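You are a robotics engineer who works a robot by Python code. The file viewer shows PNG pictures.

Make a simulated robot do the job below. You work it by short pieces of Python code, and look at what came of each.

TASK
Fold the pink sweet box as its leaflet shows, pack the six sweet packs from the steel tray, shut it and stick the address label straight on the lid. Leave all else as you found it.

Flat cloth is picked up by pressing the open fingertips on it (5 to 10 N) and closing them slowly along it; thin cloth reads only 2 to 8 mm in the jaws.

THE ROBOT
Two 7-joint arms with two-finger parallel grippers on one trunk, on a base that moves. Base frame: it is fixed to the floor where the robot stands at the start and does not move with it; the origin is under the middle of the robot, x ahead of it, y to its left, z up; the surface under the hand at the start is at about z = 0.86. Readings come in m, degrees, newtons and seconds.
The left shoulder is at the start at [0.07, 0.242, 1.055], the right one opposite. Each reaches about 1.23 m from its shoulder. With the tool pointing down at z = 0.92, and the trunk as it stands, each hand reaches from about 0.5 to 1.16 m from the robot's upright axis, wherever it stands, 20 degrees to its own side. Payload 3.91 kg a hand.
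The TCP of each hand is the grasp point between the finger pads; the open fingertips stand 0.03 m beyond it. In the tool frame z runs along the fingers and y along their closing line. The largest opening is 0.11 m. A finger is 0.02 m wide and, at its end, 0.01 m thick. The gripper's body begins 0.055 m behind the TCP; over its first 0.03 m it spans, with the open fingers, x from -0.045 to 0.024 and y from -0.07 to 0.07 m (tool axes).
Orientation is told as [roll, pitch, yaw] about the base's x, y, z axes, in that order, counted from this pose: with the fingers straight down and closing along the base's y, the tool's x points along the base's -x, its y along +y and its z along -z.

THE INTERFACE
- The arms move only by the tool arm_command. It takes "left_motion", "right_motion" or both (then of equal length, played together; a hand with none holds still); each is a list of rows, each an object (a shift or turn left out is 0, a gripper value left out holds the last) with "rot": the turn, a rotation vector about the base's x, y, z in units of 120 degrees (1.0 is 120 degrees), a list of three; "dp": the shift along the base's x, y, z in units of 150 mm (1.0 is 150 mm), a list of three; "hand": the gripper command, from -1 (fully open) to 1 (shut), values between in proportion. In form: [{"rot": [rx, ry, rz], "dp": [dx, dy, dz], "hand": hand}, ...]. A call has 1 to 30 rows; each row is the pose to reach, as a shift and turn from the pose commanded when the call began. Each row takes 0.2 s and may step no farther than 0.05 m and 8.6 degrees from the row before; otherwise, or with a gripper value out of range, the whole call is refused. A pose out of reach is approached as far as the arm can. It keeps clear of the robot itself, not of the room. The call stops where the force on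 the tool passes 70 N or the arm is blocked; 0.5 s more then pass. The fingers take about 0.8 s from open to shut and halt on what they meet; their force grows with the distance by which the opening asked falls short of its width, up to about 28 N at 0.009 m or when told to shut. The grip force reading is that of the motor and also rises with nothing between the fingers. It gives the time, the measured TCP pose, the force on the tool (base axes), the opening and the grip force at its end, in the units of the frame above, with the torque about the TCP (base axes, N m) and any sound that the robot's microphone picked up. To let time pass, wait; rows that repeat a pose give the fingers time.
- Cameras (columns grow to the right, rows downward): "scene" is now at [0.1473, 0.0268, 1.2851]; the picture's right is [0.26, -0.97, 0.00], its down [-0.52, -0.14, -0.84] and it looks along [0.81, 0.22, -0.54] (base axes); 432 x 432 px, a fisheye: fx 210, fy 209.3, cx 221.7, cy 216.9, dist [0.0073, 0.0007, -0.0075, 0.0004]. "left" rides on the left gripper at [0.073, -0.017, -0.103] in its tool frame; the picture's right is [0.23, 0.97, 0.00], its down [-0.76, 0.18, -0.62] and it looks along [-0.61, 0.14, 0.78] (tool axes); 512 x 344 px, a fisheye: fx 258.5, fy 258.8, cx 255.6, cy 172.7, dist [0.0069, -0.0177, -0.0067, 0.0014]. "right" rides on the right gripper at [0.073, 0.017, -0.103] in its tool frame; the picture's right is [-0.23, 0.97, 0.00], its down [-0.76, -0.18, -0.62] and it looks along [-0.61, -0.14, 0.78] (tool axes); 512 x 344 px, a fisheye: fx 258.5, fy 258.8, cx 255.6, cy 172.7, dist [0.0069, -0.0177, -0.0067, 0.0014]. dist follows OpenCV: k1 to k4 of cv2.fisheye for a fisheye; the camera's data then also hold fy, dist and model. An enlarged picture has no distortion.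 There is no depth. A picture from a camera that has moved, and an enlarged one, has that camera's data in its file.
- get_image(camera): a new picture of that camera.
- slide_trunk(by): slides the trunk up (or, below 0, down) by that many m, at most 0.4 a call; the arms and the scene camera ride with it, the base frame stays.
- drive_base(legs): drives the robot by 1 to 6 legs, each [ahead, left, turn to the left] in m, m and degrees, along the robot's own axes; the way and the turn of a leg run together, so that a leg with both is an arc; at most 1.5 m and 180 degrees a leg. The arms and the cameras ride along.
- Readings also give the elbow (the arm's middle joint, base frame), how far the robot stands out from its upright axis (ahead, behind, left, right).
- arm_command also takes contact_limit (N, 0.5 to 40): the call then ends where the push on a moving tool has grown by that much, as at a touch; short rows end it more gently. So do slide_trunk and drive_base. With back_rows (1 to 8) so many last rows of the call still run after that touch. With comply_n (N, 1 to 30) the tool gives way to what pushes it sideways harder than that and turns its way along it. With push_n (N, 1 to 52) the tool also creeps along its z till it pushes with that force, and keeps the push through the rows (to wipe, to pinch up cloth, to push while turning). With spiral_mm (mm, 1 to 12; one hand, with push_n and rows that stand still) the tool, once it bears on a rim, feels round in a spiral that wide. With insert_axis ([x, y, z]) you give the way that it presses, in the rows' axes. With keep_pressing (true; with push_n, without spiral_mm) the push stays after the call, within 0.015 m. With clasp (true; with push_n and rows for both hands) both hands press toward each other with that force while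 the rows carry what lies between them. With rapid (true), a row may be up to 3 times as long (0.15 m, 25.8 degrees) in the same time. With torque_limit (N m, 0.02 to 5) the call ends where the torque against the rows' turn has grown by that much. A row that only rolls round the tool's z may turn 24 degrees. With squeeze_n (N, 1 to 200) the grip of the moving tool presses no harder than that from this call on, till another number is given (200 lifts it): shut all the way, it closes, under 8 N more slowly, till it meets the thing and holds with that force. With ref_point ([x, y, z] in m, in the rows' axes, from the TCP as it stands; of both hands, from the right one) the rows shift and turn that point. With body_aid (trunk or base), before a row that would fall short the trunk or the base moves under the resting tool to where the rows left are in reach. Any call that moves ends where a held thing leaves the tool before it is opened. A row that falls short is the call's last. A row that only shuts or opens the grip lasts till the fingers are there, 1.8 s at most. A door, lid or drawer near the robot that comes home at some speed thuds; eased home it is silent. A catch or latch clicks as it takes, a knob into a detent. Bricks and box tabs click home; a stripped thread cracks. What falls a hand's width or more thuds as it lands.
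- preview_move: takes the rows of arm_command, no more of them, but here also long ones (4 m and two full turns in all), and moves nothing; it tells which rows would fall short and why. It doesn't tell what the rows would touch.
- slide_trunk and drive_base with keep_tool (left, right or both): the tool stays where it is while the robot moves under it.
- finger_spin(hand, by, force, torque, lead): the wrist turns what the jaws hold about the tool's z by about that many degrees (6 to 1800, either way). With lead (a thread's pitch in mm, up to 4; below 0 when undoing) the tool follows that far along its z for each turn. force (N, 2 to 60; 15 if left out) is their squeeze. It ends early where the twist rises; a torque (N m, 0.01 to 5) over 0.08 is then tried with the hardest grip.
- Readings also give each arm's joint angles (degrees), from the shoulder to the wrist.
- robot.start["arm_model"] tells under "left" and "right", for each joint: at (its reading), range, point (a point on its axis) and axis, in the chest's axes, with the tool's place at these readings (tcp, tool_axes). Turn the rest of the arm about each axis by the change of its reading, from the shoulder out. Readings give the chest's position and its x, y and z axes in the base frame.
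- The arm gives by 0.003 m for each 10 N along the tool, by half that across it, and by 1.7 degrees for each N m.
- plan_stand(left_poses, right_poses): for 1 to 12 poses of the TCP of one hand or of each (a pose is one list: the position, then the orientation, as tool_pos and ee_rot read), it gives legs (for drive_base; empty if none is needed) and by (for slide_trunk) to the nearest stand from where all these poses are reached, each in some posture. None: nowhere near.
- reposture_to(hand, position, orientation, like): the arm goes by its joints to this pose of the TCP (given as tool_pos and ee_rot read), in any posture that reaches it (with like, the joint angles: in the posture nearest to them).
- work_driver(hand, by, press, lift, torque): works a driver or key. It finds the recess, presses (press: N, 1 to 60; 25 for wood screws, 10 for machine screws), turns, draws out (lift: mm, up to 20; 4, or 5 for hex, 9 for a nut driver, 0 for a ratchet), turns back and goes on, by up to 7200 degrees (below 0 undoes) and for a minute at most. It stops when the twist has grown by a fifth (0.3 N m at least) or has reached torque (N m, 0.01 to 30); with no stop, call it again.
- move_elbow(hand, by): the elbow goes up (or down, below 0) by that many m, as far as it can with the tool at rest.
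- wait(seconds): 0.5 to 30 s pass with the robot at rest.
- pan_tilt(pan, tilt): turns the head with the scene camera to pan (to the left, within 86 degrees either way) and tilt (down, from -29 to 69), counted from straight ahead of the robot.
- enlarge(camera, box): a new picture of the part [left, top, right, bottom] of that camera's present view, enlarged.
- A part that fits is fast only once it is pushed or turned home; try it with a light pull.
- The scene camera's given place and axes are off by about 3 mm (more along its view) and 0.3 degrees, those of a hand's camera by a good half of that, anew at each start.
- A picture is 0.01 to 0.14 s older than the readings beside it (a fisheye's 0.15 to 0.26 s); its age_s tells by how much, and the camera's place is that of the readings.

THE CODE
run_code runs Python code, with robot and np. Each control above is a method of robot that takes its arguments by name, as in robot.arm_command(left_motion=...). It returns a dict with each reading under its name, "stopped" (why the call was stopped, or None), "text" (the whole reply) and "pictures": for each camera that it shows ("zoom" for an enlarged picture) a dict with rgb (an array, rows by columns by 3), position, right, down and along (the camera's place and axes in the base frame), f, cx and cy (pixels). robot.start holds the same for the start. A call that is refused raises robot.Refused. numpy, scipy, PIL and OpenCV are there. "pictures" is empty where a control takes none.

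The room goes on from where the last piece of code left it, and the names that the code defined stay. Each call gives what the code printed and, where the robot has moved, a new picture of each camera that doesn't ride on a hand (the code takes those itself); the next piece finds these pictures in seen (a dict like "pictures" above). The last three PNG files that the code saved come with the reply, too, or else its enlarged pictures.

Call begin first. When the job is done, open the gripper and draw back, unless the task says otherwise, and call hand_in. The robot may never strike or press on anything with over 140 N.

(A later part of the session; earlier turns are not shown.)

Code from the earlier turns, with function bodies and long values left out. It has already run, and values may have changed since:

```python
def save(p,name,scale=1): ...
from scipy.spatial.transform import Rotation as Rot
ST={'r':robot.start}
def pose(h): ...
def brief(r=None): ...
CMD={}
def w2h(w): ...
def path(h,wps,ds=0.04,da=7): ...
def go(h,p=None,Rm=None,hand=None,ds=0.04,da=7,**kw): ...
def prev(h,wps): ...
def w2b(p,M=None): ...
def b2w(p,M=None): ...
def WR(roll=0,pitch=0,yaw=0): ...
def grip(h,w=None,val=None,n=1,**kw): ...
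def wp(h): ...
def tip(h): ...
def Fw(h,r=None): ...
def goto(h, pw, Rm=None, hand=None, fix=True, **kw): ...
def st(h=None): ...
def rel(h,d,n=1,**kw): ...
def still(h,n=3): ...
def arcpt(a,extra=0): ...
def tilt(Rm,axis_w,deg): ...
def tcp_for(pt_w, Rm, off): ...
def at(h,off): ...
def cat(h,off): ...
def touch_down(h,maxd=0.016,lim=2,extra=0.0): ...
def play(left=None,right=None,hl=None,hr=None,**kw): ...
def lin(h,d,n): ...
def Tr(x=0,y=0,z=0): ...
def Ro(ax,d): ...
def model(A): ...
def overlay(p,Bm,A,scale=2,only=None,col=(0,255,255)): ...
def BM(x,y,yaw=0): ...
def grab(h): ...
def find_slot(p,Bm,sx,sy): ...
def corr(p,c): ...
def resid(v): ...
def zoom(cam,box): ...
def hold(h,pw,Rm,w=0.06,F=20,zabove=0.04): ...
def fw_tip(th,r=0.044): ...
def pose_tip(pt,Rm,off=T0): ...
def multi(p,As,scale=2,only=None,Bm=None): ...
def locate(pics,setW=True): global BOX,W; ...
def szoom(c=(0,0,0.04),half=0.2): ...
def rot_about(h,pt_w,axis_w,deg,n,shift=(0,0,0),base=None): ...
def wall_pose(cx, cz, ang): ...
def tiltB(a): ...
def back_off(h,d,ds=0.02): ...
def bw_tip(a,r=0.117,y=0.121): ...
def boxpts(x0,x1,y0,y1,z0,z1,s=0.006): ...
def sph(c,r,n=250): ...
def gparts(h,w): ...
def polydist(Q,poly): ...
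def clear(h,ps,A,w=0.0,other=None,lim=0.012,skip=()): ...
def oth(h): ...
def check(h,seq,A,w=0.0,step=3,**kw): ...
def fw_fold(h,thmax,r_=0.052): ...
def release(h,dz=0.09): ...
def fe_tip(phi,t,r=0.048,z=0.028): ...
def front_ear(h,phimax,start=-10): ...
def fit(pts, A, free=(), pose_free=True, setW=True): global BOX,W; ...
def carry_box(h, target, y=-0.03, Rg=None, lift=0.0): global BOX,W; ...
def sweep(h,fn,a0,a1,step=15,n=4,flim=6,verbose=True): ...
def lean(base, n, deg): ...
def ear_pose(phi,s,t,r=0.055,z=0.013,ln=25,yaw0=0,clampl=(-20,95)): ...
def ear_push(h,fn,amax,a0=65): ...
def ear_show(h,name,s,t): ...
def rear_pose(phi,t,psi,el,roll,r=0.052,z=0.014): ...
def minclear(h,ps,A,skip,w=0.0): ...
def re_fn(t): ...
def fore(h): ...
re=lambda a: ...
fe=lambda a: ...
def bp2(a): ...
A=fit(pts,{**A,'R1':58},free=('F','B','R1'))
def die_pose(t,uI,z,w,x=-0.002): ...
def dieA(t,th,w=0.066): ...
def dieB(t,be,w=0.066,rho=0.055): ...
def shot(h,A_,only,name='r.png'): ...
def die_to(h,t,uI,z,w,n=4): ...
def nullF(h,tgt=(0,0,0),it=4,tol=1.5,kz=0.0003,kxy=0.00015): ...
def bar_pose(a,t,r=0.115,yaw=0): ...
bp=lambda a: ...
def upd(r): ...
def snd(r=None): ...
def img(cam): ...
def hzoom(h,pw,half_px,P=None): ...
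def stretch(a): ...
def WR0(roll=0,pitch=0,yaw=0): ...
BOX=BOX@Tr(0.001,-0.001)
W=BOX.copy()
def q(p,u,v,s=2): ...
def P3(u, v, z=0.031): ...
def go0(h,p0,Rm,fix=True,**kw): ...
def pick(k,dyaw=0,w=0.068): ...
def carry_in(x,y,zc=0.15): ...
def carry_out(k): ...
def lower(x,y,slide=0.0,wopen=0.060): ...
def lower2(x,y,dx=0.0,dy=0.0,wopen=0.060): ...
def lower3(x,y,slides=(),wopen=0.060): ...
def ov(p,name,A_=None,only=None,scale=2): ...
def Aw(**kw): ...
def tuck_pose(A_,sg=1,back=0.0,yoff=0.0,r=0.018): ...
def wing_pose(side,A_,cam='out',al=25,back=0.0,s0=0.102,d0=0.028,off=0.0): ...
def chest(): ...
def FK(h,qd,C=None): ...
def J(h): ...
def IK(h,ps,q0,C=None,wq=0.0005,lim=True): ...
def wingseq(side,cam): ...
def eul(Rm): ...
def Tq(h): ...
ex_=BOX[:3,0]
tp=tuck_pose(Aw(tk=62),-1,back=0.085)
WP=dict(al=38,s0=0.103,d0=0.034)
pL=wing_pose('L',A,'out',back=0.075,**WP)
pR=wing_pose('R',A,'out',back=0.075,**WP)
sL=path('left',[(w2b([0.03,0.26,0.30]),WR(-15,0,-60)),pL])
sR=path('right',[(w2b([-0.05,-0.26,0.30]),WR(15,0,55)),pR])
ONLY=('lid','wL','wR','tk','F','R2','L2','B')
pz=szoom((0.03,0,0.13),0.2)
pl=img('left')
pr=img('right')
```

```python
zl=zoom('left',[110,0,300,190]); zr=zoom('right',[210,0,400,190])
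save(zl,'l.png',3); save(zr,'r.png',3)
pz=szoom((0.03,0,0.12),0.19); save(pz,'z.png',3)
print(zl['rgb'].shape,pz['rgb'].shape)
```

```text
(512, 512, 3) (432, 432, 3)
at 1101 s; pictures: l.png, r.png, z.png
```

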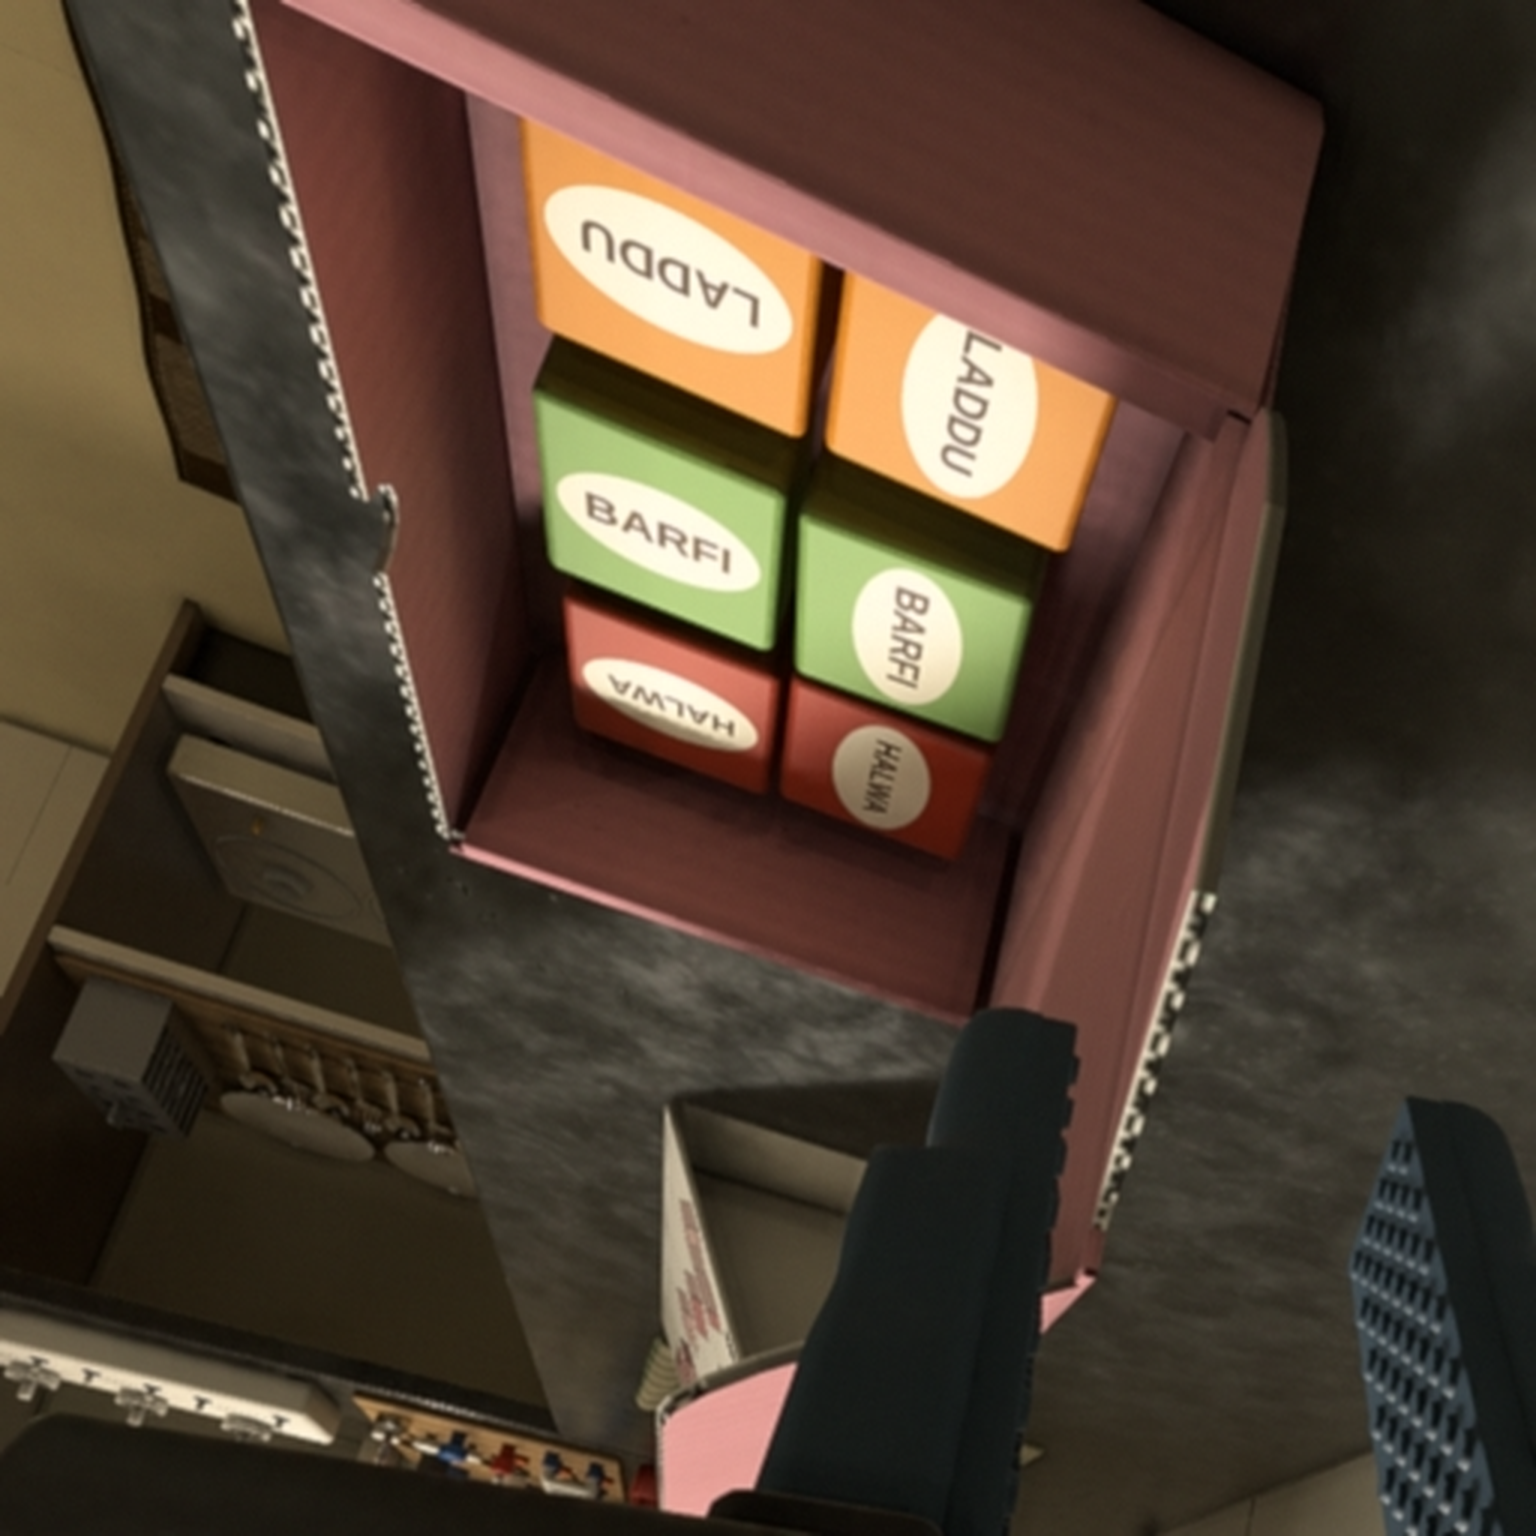

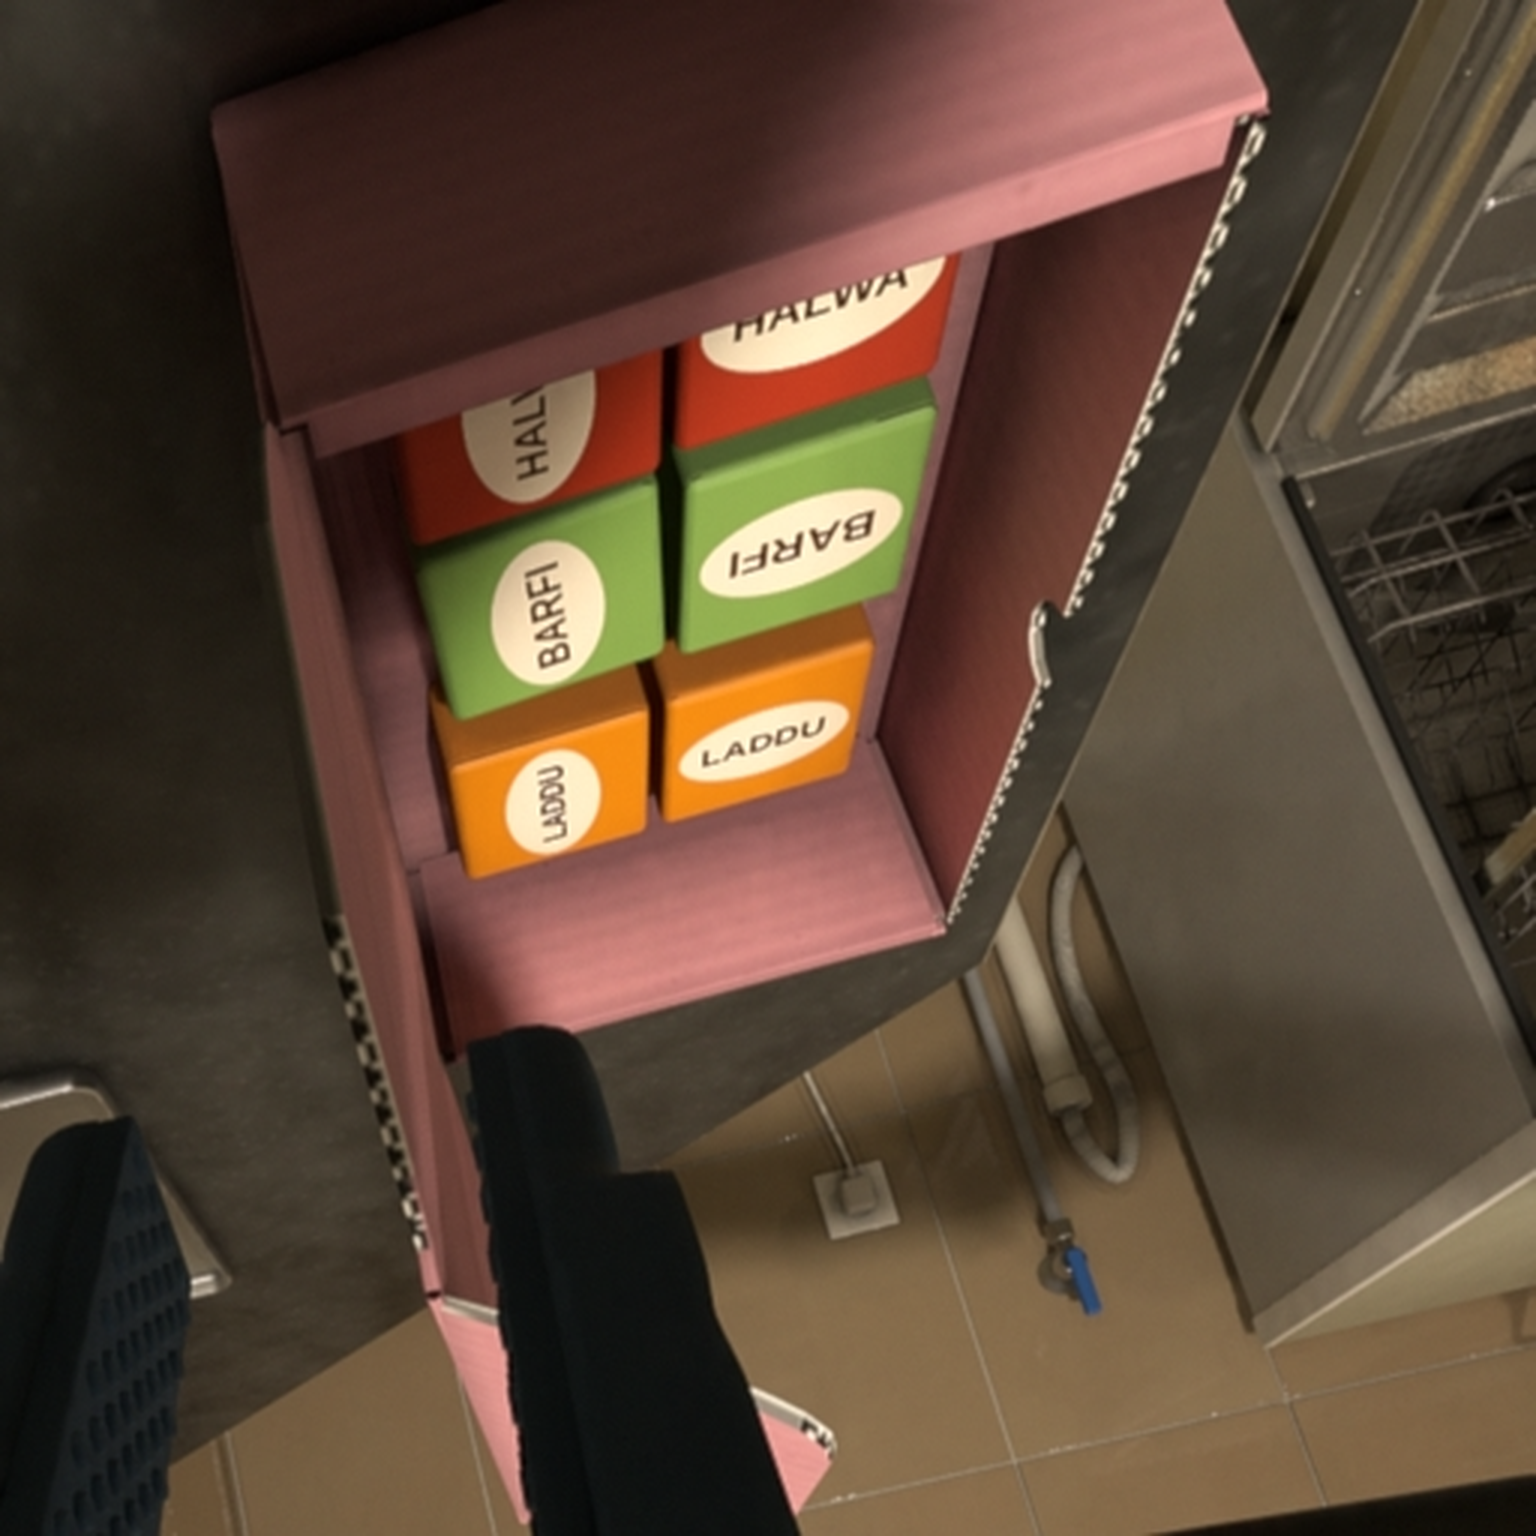

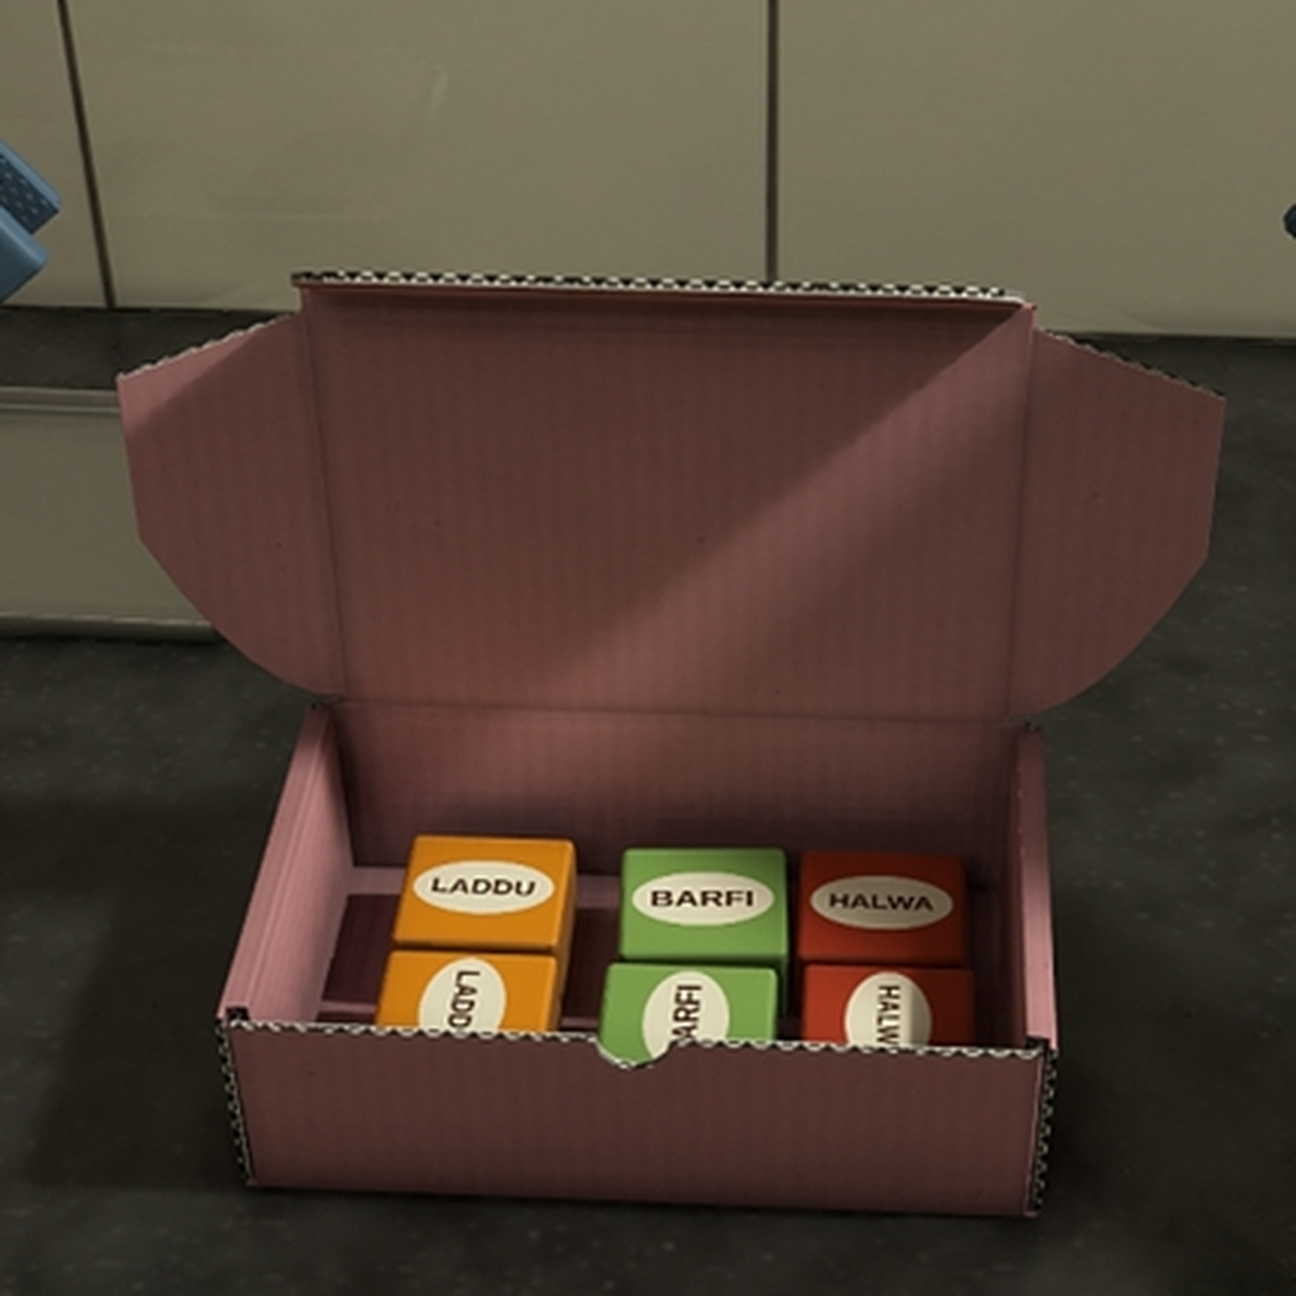

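```python
pts=[(zl,3,1203,895,'wL',(0.122,0.06)),(zl,3,1277,503,'wL',(0.066,0.06)),(zl,3,1100,1228,'wL',(0.143,0)),(zl,3,1090,1272,'lid',(0.1485,0.11)),(zl,3,445,838,'F',(-0.069,-0.118)),(zl,3,1322,105,'L1',(0.0765,0)),(zl,3,660,1412,'tk',(0.063,0.088)),
(zr,3,334,920,'wR',(0.122,-0.06)),(zr,3,265,525,'wR',(0.066,-0.06)),(zr,3,420,1250,'wR',(0.143,0)),(zr,3,432,1297,'lid',(0.1485,-0.11)),(zr,3,953,920,'F',(-0.069,0.118)),(zr,3,1250,120,'F',(-0.069,-0.118)),(zr,3,213,110,'R1',(0.0765,0)),(zr,3,832,1445,'tk',(0.063,-0.088)),
(pz,3,117,377,'wL',(0.122,0.06)),(pz,3,1225,397,'wR',(0.122,-0.06)),(pz,3,347,703,'lid',(0,0.11)),(pz,3,1008,720,'lid',(0,-0.11)),(pz,3,228,1022,'F',(-0.069,0.118)),(pz,3,1043,1052,'F',(-0.069,-0.118)),(pz,3,253,1185,'F',(0,0.118)),(pz,3,1028,1215,'F',(0,-0.118))]
A.setdefault('wR',0.0)
B0=BOX.copy()
out=fit(pts,A,free=('B','lid','wL','wR','tk','F'))
print(out); print(A); print(np.linalg.inv(B0)@BOX, np.abs(W-BOX).max())
```

```text
res mm [0.3 1.1 0.  0.5 0.8 0.8 0.3 2.3 0.1 2.  1.5 0.1 0.4 0.6 0.  1.7 0.5 1.8
 0.  0.9 0.9 2.9 4.7 0.2 0.1 0.4 0.4 0.2 1.2 0.2 0.7 0.5 0.9 0.1 0.4 0.8
 0.7 0.8 0.  0.2 0.7 0.5 1.1 0.9 0.7 0.4]
box in W0 [-0.0133  0.0503  0.    ] yaw 0.13 {'F': 88.0, 'B': 86.7, 'wL': 6.2, 'eFL': 90.0, 'lid': 1.0, 'eBL': 90.0, 'eBR': 90.0, 'eFR': 90.0, 'R1': 90.0, 'R2': 90.0, 'R3': 90.0, 'L1': 90.0, 'L2': 90.0, 'L3': 90.0, 'tk': 59.0, 'wR': 0.8}
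{'F': np.float64(88.02076908231132), 'B': np.float64(86.70299289213784), 'wL': np.float64(6.222181211120266), 'eFL': 90, 'lid': np.float64(1.0478404698596262), 'eBL': 90, 'eBR': 90, 'eFR': 90, 'R1': 90, 'R2': 90, 'R3': 90, 'L1': 90, 'L2': 90, 'L3': 90, 'tk': np.float64(58.98712559455428), 'wR': np.float64(0.8158469644893821)}
{'F': 87.5, 'B': 85.5, 'wL': np.float64(8.948614943048181), 'eFL': 90, 'lid': 1.0, 'eBL': 90, 'eBR': 90, 'eFR': 90, 'R1': 90, 'R2': 90, 'R3': 90, 'L1': 90, 'L2': 90, 'L3': 90, 'tk': 68, 'wR': 0.0}
[[ 9.99997227e-01 -2.35498673e-03  0.00000000e+00 -3.09528068e-04]
 [ 2.35498673e-03  9.99997227e-01  0.00000000e+00  1.32707242e-03]
 [ 0.00000000e+00  0.00000000e+00  1.00000000e+00  0.00000000e+00]
 [ 0.00000000e+00  0.00000000e+00  0.00000000e+00  1.00000000e+00]] 0.0
at 1101 s; pictures: none, as the robot has not moved
```

```python
A=dict(out); A['tk']=62
def interp(p0,p1,n):
    d=Rot.from_matrix(p1[1]@p0[1].T).as_rotvec()
    return [(p0[0]+(p1[0]-p0[0])*t,Rot.from_rotvec(d*t).as_matrix()@p0[1]) for t in np.arange(1,n+1)/n]
def both(pL_,pR_,ds=0.02,da=4,**kw):
    n=1
    for h,p_ in (('left',pL_),('right',pR_)):
        c=CMD[h]; n=max(n,int(np.ceil(np.linalg.norm(p_[0]-c[0])/ds)),int(np.ceil(np.degrees(Rot.from_matrix(p_[1]@c[1].T).magnitude())/da)))
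    return play(left=interp(CMD['left'],pL_,n),right=interp(CMD['right'],pR_,n),**kw)
def rep(tag='',tg=None):
    s=str(tag)
    for i,h in enumerate(('left','right')):
        s+=' | %s w%.4f F%s T%s'%(h[0],ST['r'][h+'_width'],Fw(h).round(1),Tq(h).round(2))
        if tg: s+=' e%s'%((BOX[:3,:3].T@(pose(h)[0]-tg[i][0]))*1000).round(1)
    print(s)
def wp(A_,**kw): return wing_pose('L',A_,'out',**WP,**kw),wing_pose('R',A_,'out',**WP,**kw)
tg=wp(A,back=0.06); both(*tg)
tg=wp(A); both(*tg,contact_limit=3); print(ST['r']['stopped'])
goto('left',b2w(tg[0][0]),tg[0][1]); goto('right',b2w(tg[1][0]),tg[1][1])
upd(robot.wait(seconds=0.5)); rep('open',tg)
play(left=[CMD['left']]*4,right=[CMD['right']]*4,hl=1,hr=1,squeeze_n=200)
upd(robot.wait(seconds=0.8)); rep('shut',tg)
pz=szoom((0.03,0,0.13),0.2); ov(pz,'z.png',only=ONLY,scale=2)
pl=img('left'); ov(pl,'l.png',only=ONLY); pr=img('right'); ov(pr,'r.png',only=ONLY)
```

```text
None
Traceback (most recent call last):
  File "code126", line 19, in <module>
    goto('left',b2w(tg[0][0]),tg[0][1]); goto('right',b2w(tg[1][0]),tg[1][1])
    ~~~~^^^^^^^^^^^^^^^^^^^^^^^^^^^^^^^
  File "code14", line 4, in goto
    r=go(h,w2b(pw),Rm,hand=hand,**kw)
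  File "code7", line 45, in go
    seq=path(h,[(p,Rm)],ds,da)
  File "code7", line 41, in path
    seq+=interp(p0,Ra,p1,Rb,nsteps(p0,Ra,p1,Rb,ds,da)); p0,Ra=p1,Rb
         ~~~~~~^^^^^^^^^^^^^^^^^^^^^^^^^^^^^^^^^^^^^^^
TypeError: interp() takes 3 positional arguments but 5 were given
at 1105 s; pictures: scene
```

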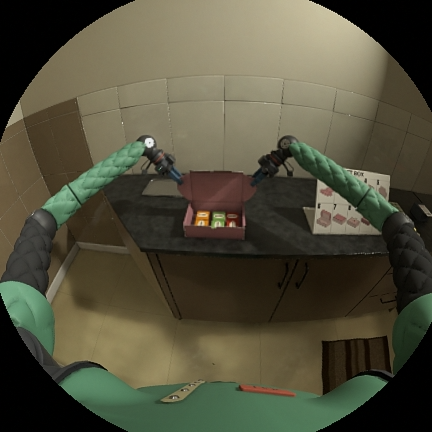

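```python
def interp(p0,Ra,p1,Rb,n):
    d=Rot.from_matrix(Rb@Ra.T).as_rotvec(); p0=np.array(p0,float); p1=np.array(p1,float)
    return [(p0+(p1-p0)*t,Rot.from_rotvec(d*t).as_matrix()@Ra) for t in np.arange(1,n+1)/n]
def both(pL_,pR_,ds=0.02,da=4,**kw):
    n=1
    for h,p_ in (('left',pL_),('right',pR_)):
        c=CMD[h]; n=max(n,int(np.ceil(np.linalg.norm(p_[0]-c[0])/ds)),int(np.ceil(np.degrees(Rot.from_matrix(p_[1]@c[1].T).magnitude())/da)))
    return play(left=interp(*CMD['left'],*pL_,n),right=interp(*CMD['right'],*pR_,n),**kw)
goto('left',b2w(tg[0][0]),tg[0][1]); goto('right',b2w(tg[1][0]),tg[1][1])
upd(robot.wait(seconds=0.5)); rep('open',tg)
play(left=[CMD['left']]*4,right=[CMD['right']]*4,hl=1,hr=1,squeeze_n=200)
upd(robot.wait(seconds=0.8)); rep('shut',tg)
pz=szoom((0.03,0,0.13),0.2); ov(pz,'z.png',only=ONLY,scale=2)
pl=img('left'); ov(pl,'l.png',only=ONLY); pr=img('right'); ov(pr,'r.png',only=ONLY)
```

```text
open | l w0.0301 F[0.5 0.2 0.5] T[-0.   -0.01  0.  ] e[-2.  -0.8 -0.4] | r w0.0299 F[-0.2  0.6  0.5] T[-0.01  0.   -0.03] e[-0.3  0.4 -0.6]
shut | l w0.0022 F[-0.3 -1.   0.6] T[-0.03 -0.06  0.  ] e[-1.7 -0.9 -0.3] | r w0.0025 F[-0.1 -1.2 -0.1] T[ 0.02  0.04 -0.01] e[-0.3  0.2 -0.2]
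at 1109 s; pictures: scene, z.png, l.png, r.png
```

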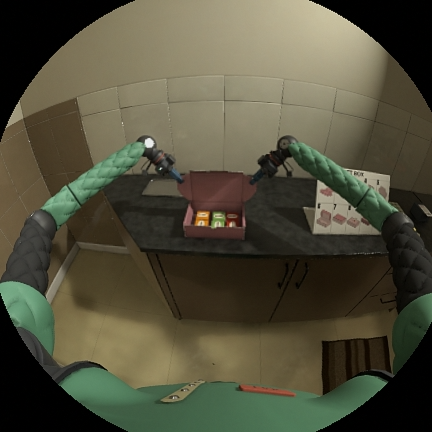

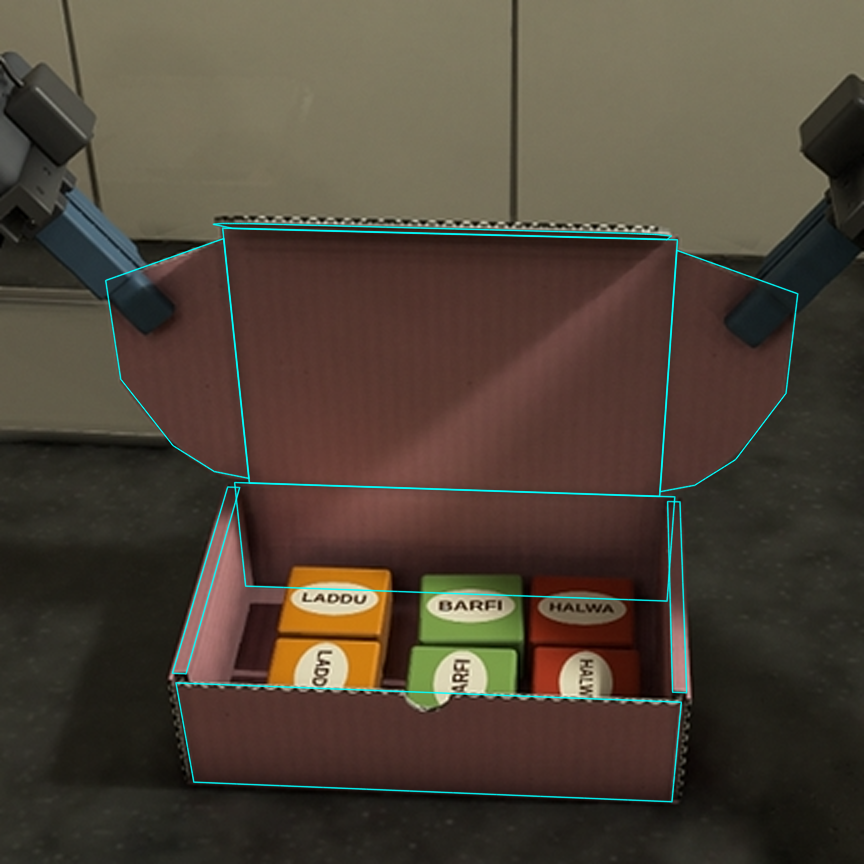

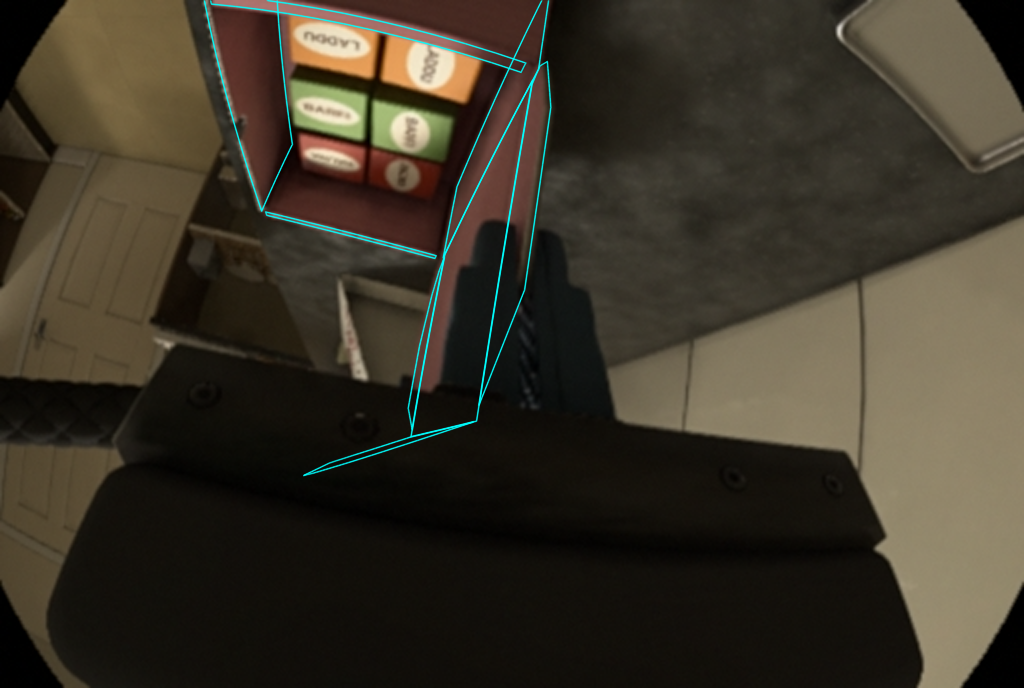

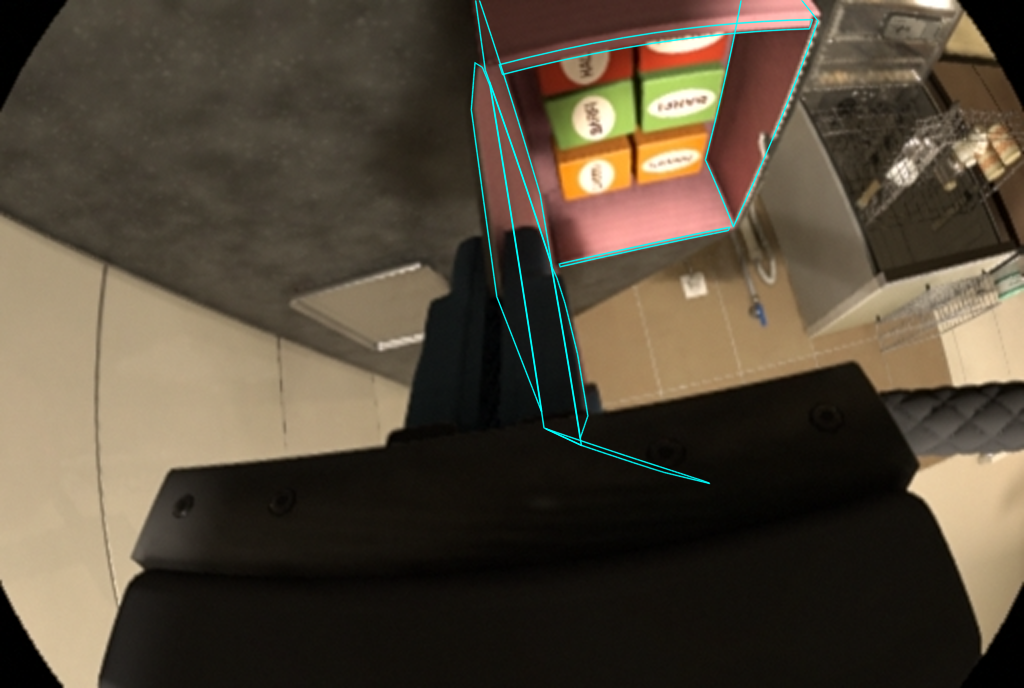

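```python
OFF={'left':np.zeros(3),'right':np.zeros(3)}
def wtg(A_):
    t=wp(A_); return [(t[i][0]+BOX[:3,:3]@OFF[h],t[i][1]) for i,h in enumerate(('left','right'))]
def relieve():
    FL,FR=Fw('left'),Fw('right')
    fy=(FL[1]-FR[1])/2
    if abs(fy)>2.5:
        OFF['left'][1]+=0.00015*fy; OFF['right'][1]-=0.00015*fy
    for h,F in (('left',FL),('right',FR)):
        if F[2]>4 : OFF[h][2]+=0.00015*(F[2]-1)
        if F[2]<-1.5: OFF[h][2]+=0.0003*F[2]
def wstep(A_,tag):
    t=wtg(A_); both(*t); upd(robot.wait(seconds=0.5)); rep(tag,t)
    bad=max(np.linalg.norm(Fw('left')),np.linalg.norm(Fw('right')))>14 or ST['r']['stopped']
    relieve(); return not bad
for a_ in (10,18,26,34,42,50):
    if not wstep(Aw(wL=a_,wR=a_),a_): break
Ac=Aw(wL=a_,wR=a_); print(OFF)
pz=szoom((0.03,0,0.13),0.2); ov(pz,'z.png',Ac,only=ONLY,scale=2)
pl=img('left'); ov(pl,'l.png',Ac,only=ONLY); pr=img('right'); ov(pr,'r.png',Ac,only=ONLY)
```

```text
10 | l w0.0022 F[-0.4  0.9 -0.1] T[ 0.06 -0.02 -0.05] e[-1.  -1.  -0.8] | r w0.0025 F[ 2.  -1.3  1.7] T[-0.01 -0.06 -0.04] e[-2.   0.6  0.8]
18 | l w0.0022 F[ 0.7 -0.9 -0.1] T[-0.2  -0.03 -0.05] e[-1.5  0.6 -0.5] | r w0.0025 F[0.5 0.3 1.7] T[0.04 0.06 0.1 ] e[-0.2 -0.4  0.1]
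26 | l w0.0022 F[ 0.3 -0.5 -2.1] T[-0.08 -0.16 -0.13] e[-1.8  0.3  0.4] | r w0.0025 F[1.6 1.  2.4] T[ 0.08 -0.05  0.06] e[-1.7  0.3 -0. ]
34 | l w0.0022 F[-0.5 -0.   0.6] T[-0.13 -0.14 -0.1 ] e[-0.9 -0.2  0.5] | r w0.0025 F[0.6 0.1 0.7] T[-0.25  0.12  0.16] e[-1.   0.5  0. ]
42 | l w0.0022 F[-0.8  0.9  0.6] T[ 0.1   0.16 -0.08] e[-2.3 -2.4  0.1] | r w0.0025 F[ 0.5 -0.8 -2.1] T[ 0.21 -0.13  0.04] e[-0.1 -0.4 -0.8]
50 | l w0.0022 F[ 0.1  0.3 -0.9] T[-0.26 -0.23 -0.12] e[-1.8 -0.8  0.4] | r w0.0025 F[ 0.1 -1.   2.7] T[-0.06  0.09  0.01] e[-1.8  0.3  0.5]
{'left': array([ 0.     ,  0.     , -0.00063]), 'right': array([ 0.     ,  0.     , -0.00063])}
at 1119 s; pictures: scene, z.png, l.png, r.png
```

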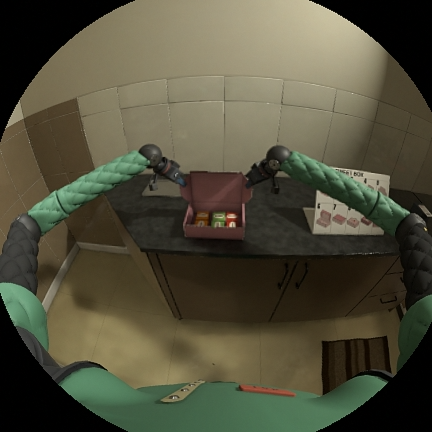

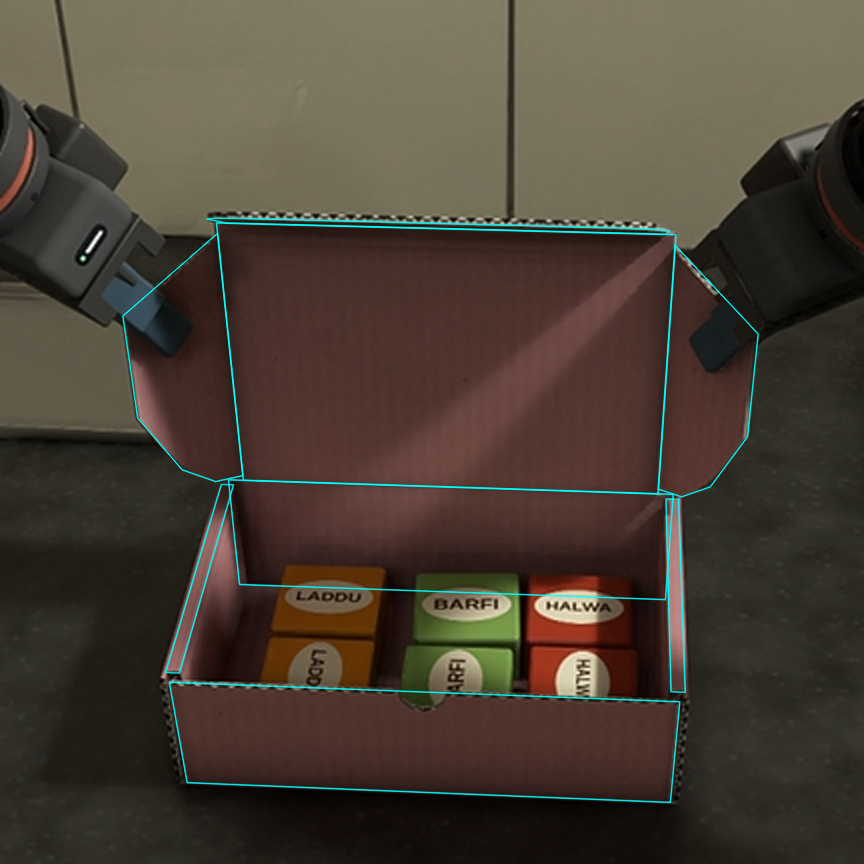

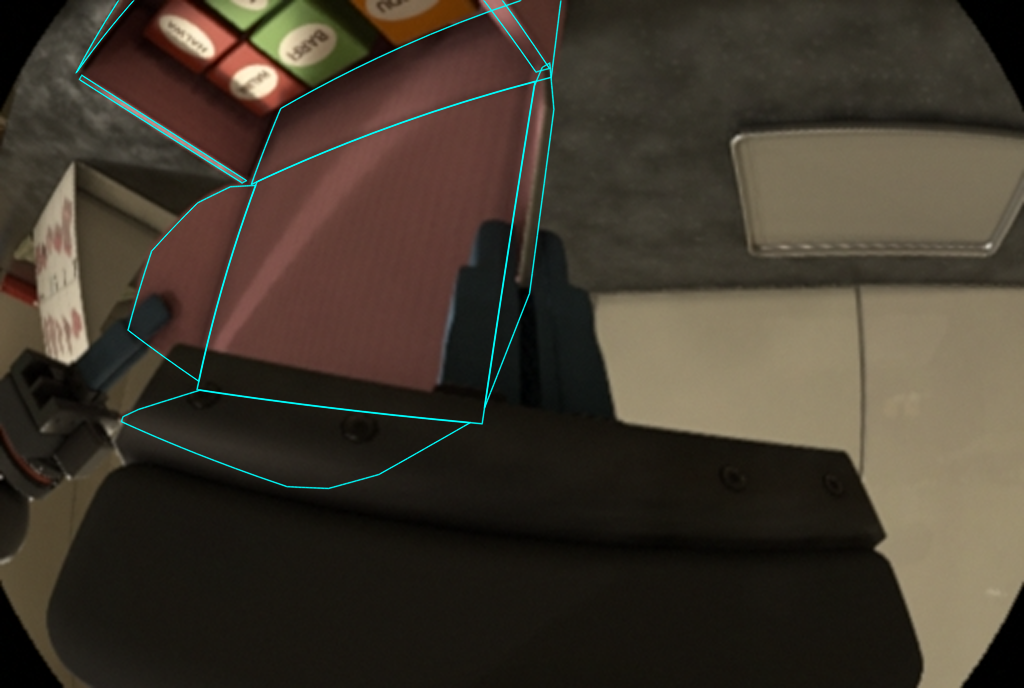

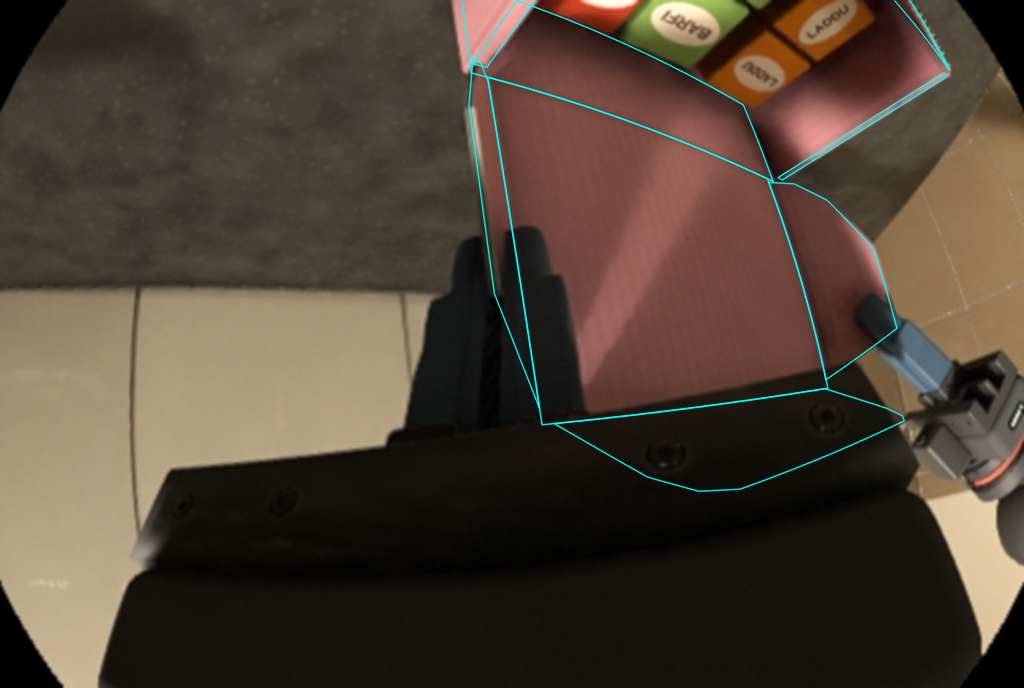

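```python
for a_ in (58,66,74,82,88,92):
    if not wstep(Aw(wL=a_,wR=a_),a_): break
Ac=Aw(wL=a_,wR=a_); print(OFF); brief()
pz=szoom((0.03,0,0.13),0.2); ov(pz,'z.png',Ac,only=ONLY,scale=2)
pl=img('left'); ov(pl,'l.png',Ac,only=ONLY); pr=img('right'); ov(pr,'r.png',Ac,only=ONLY)
```

```text
58 | l w0.0022 F[ 0.2  0.3 -3.4] T[-0.01  0.02 -0.1 ] e[-1.5 -0.1  0.2] | r w0.0025 F[-1.1 -0.6  2.5] T[0.02 0.06 0.1 ] e[-1.8 -0.3  1.4]
66 | l w0.0022 F[-1.6  1.3  2.1] T[-0.14 -0.04 -0.07] e[-1.1 -0.6  2.7] | r w0.0025 F[ 0.1  0.9 -0.9] T[-0.02  0.05  0.07] e[-1.3 -0.3  0.5]
74 | l w0.0022 F[ 2.7 -1.2  2.9] T[-0.09 -0.14 -0.14] e[-2.8 -0.1  1.3] | r w0.0025 F[-2.2  0.9  1.6] T[ 0.07 -0.05  0.17] e[0.2 0.3 0.5]
82 | l w0.0022 F[-1.5 -1.7  1.6] T[-0.05 -0.05 -0.18] e[-1.9  0.7  1.8] | r w0.0025 F[0.1 0.9 4.9] T[0.03 0.07 0.11] e[-0.   0.5 -0.1]
88 | l w0.0022 F[-0.7 -1.7  0. ] T[-0.08  0.11 -0.23] e[-1.7  0.2  1.3] | r w0.0025 F[ 0.3 -0.   1.6] T[ 0.07 -0.1   0.04] e[ 0.2 -0.1 -1.6]
92 | l w0.0022 F[ 0.9 -4.   1.3] T[-0.07 -0.31 -0.26] e[-1.8  1.   2.4] | r w0.0025 F[-1.7  0.7  1.7] T[0.1  0.18 0.17] e[-1.1  0.3 -0.2]
{'left': array([ 0.     ,  0.     , -0.00165]), 'right': array([ 0.0e+00,  0.0e+00, -4.5e-05])}
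L pos [0.5613 1.0591 1.0594] rot [ -0.1 -36.    9.4] F [ 1.4 -3.8  1.3] w 0.0022 g 28.3 J [ 73  45 -73 109  48 -81  64] elb [0.12 1.42 1.16]
R pos [0.5904 0.844  1.0584] rot [ -0.3 -36.1   6. ] F [-1.8  0.5  1.7] w 0.0025 g 27.8 J [ 75  30 -76 104  44 -87  71] elb [0.34 0.35 1.15]
base [-0.2614, 0.7607, 7.6] chest [-0.251  0.767  1.266] stopped None clock 1127.1
at 1127 s; pictures: scene, z.png, l.png, r.png
```

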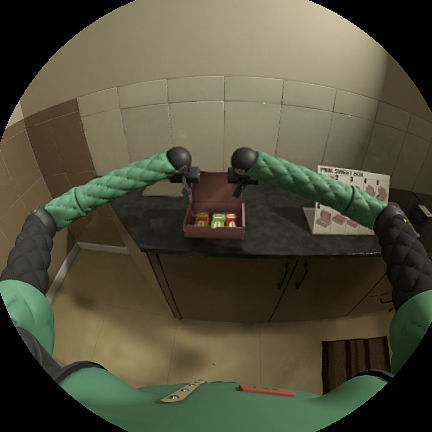

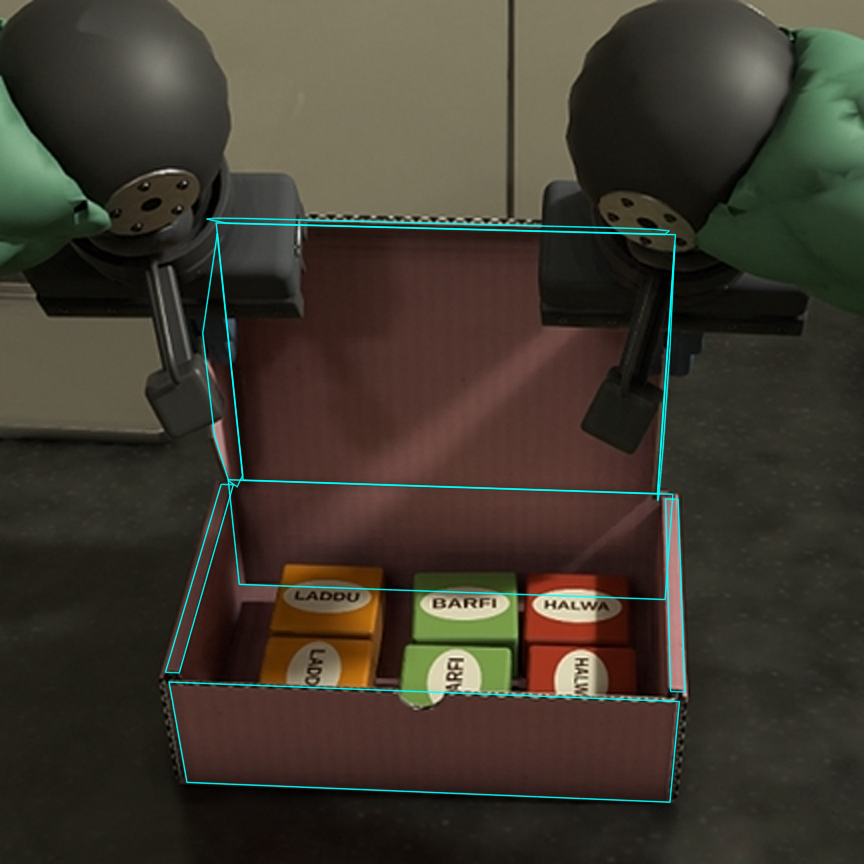

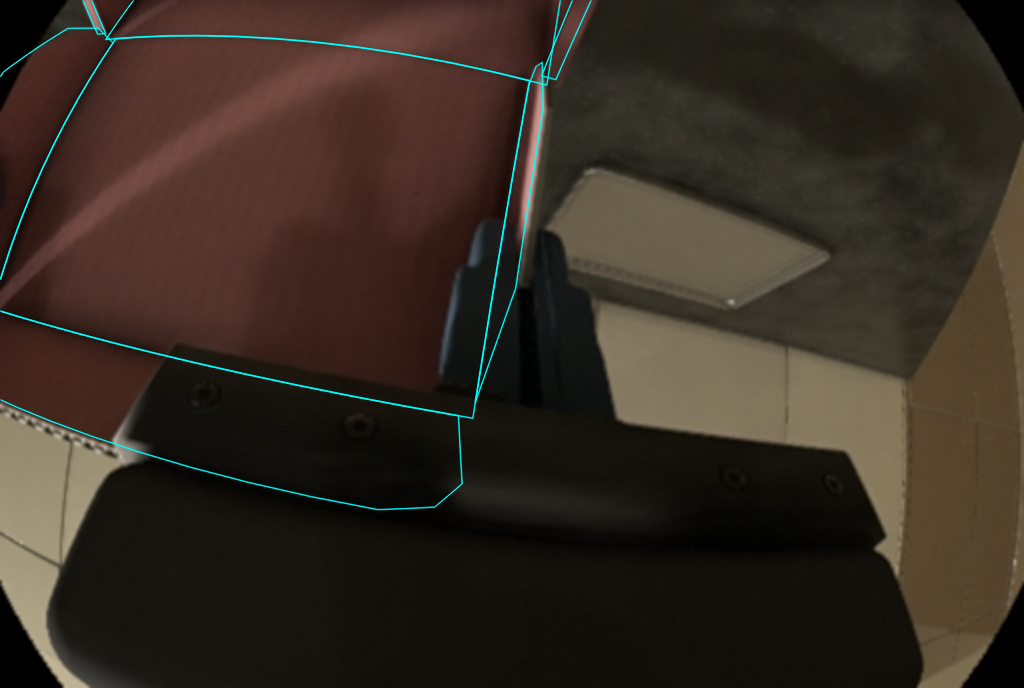

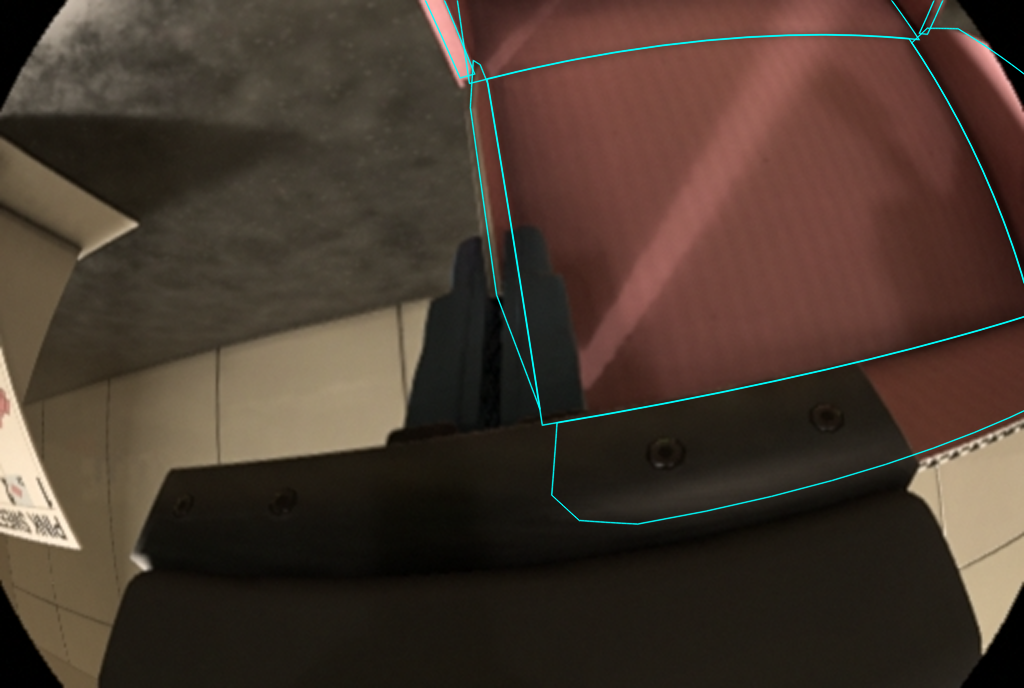

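```python
WA=93.5
def At(th,B=88.0,**kw): 
    a=Aw(wL=WA,wR=WA,B=B,lid=90-th-(B-90)); a.update(kw); return a
for th,B_ in ((92.2,86.7),(87,87),(82,87.5),(77,88),(72,88),(67,88)):
    Ac=At(th,B_)
    if not wstep(Ac,th): break
print(OFF)
pz=szoom((0.03,0,0.10),0.17); ov(pz,'z.png',Ac,only=ONLY,scale=2)
save(zoom('left',[200,0,330,130]),'l.png',2); save(zoom('right',[180,0,310,130]),'r.png',2)
```

```text
92.2 | l w0.0022 F[-0.8 -2.   1.2] T[-0.1  -0.53 -0.15] e[-1.1  0.5  0.9] | r w0.0025 F[ 1.2 -0.5  1.5] T[0.05 0.49 0.04] e[ 0.5  2.1 -0.5]
87 | l w0.0022 F[-1.4 -0.4 -0.3] T[-0.01 -0.51 -0.15] e[-2.4  0.1  2.1] | r w0.0025 F[2.  0.8 4.8] T[0.08 0.36 0.09] e[-0.6  1.6 -0.9]
HEARD click, click at 1130.3
82 | l w0.0022 F[-0.8  0.6  0. ] T[-0.04 -0.13 -0.06] e[-0.2  0.3  2.2] | r w0.0025 F[1.7 0.1 2.8] T[0.12 0.1  0.13] e[-1.2 -0.6 -1.1]
77 | l w0.0022 F[-0.4 -0.5  1.1] T[-0.02  0.3  -0.03] e[-1.6  0.7  2.4] | r w0.0025 F[0.7 1.5 3.3] T[ 0.05 -0.28  0.15] e[-1.2  1.6 -2. ]
72 | l w0.0023 F[ 0.9 -0.9  0.4] T[-0.   -0.32 -0.14] e[-0.8  1.8 -0.4] | r w0.0025 F[0.2 0.2 0.3] T[0.   0.34 0.11] e[ 0.6  0.2 -1.1]
67 | l w0.0022 F[ 0.6 -0.1  0.2] T[-0.07 -0.27 -0.03] e[-1.   1.5  0.7] | r w0.0025 F[0.9 0.9 0.8] T[0.   0.32 0.14] e[-0.6  1.2 -0.6]
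{'left': array([ 0.     ,  0.     , -0.00165]), 'right': array([0.      , 0.      , 0.000525])}
at 1134 s; pictures: scene, z.png, l.png, r.png
```

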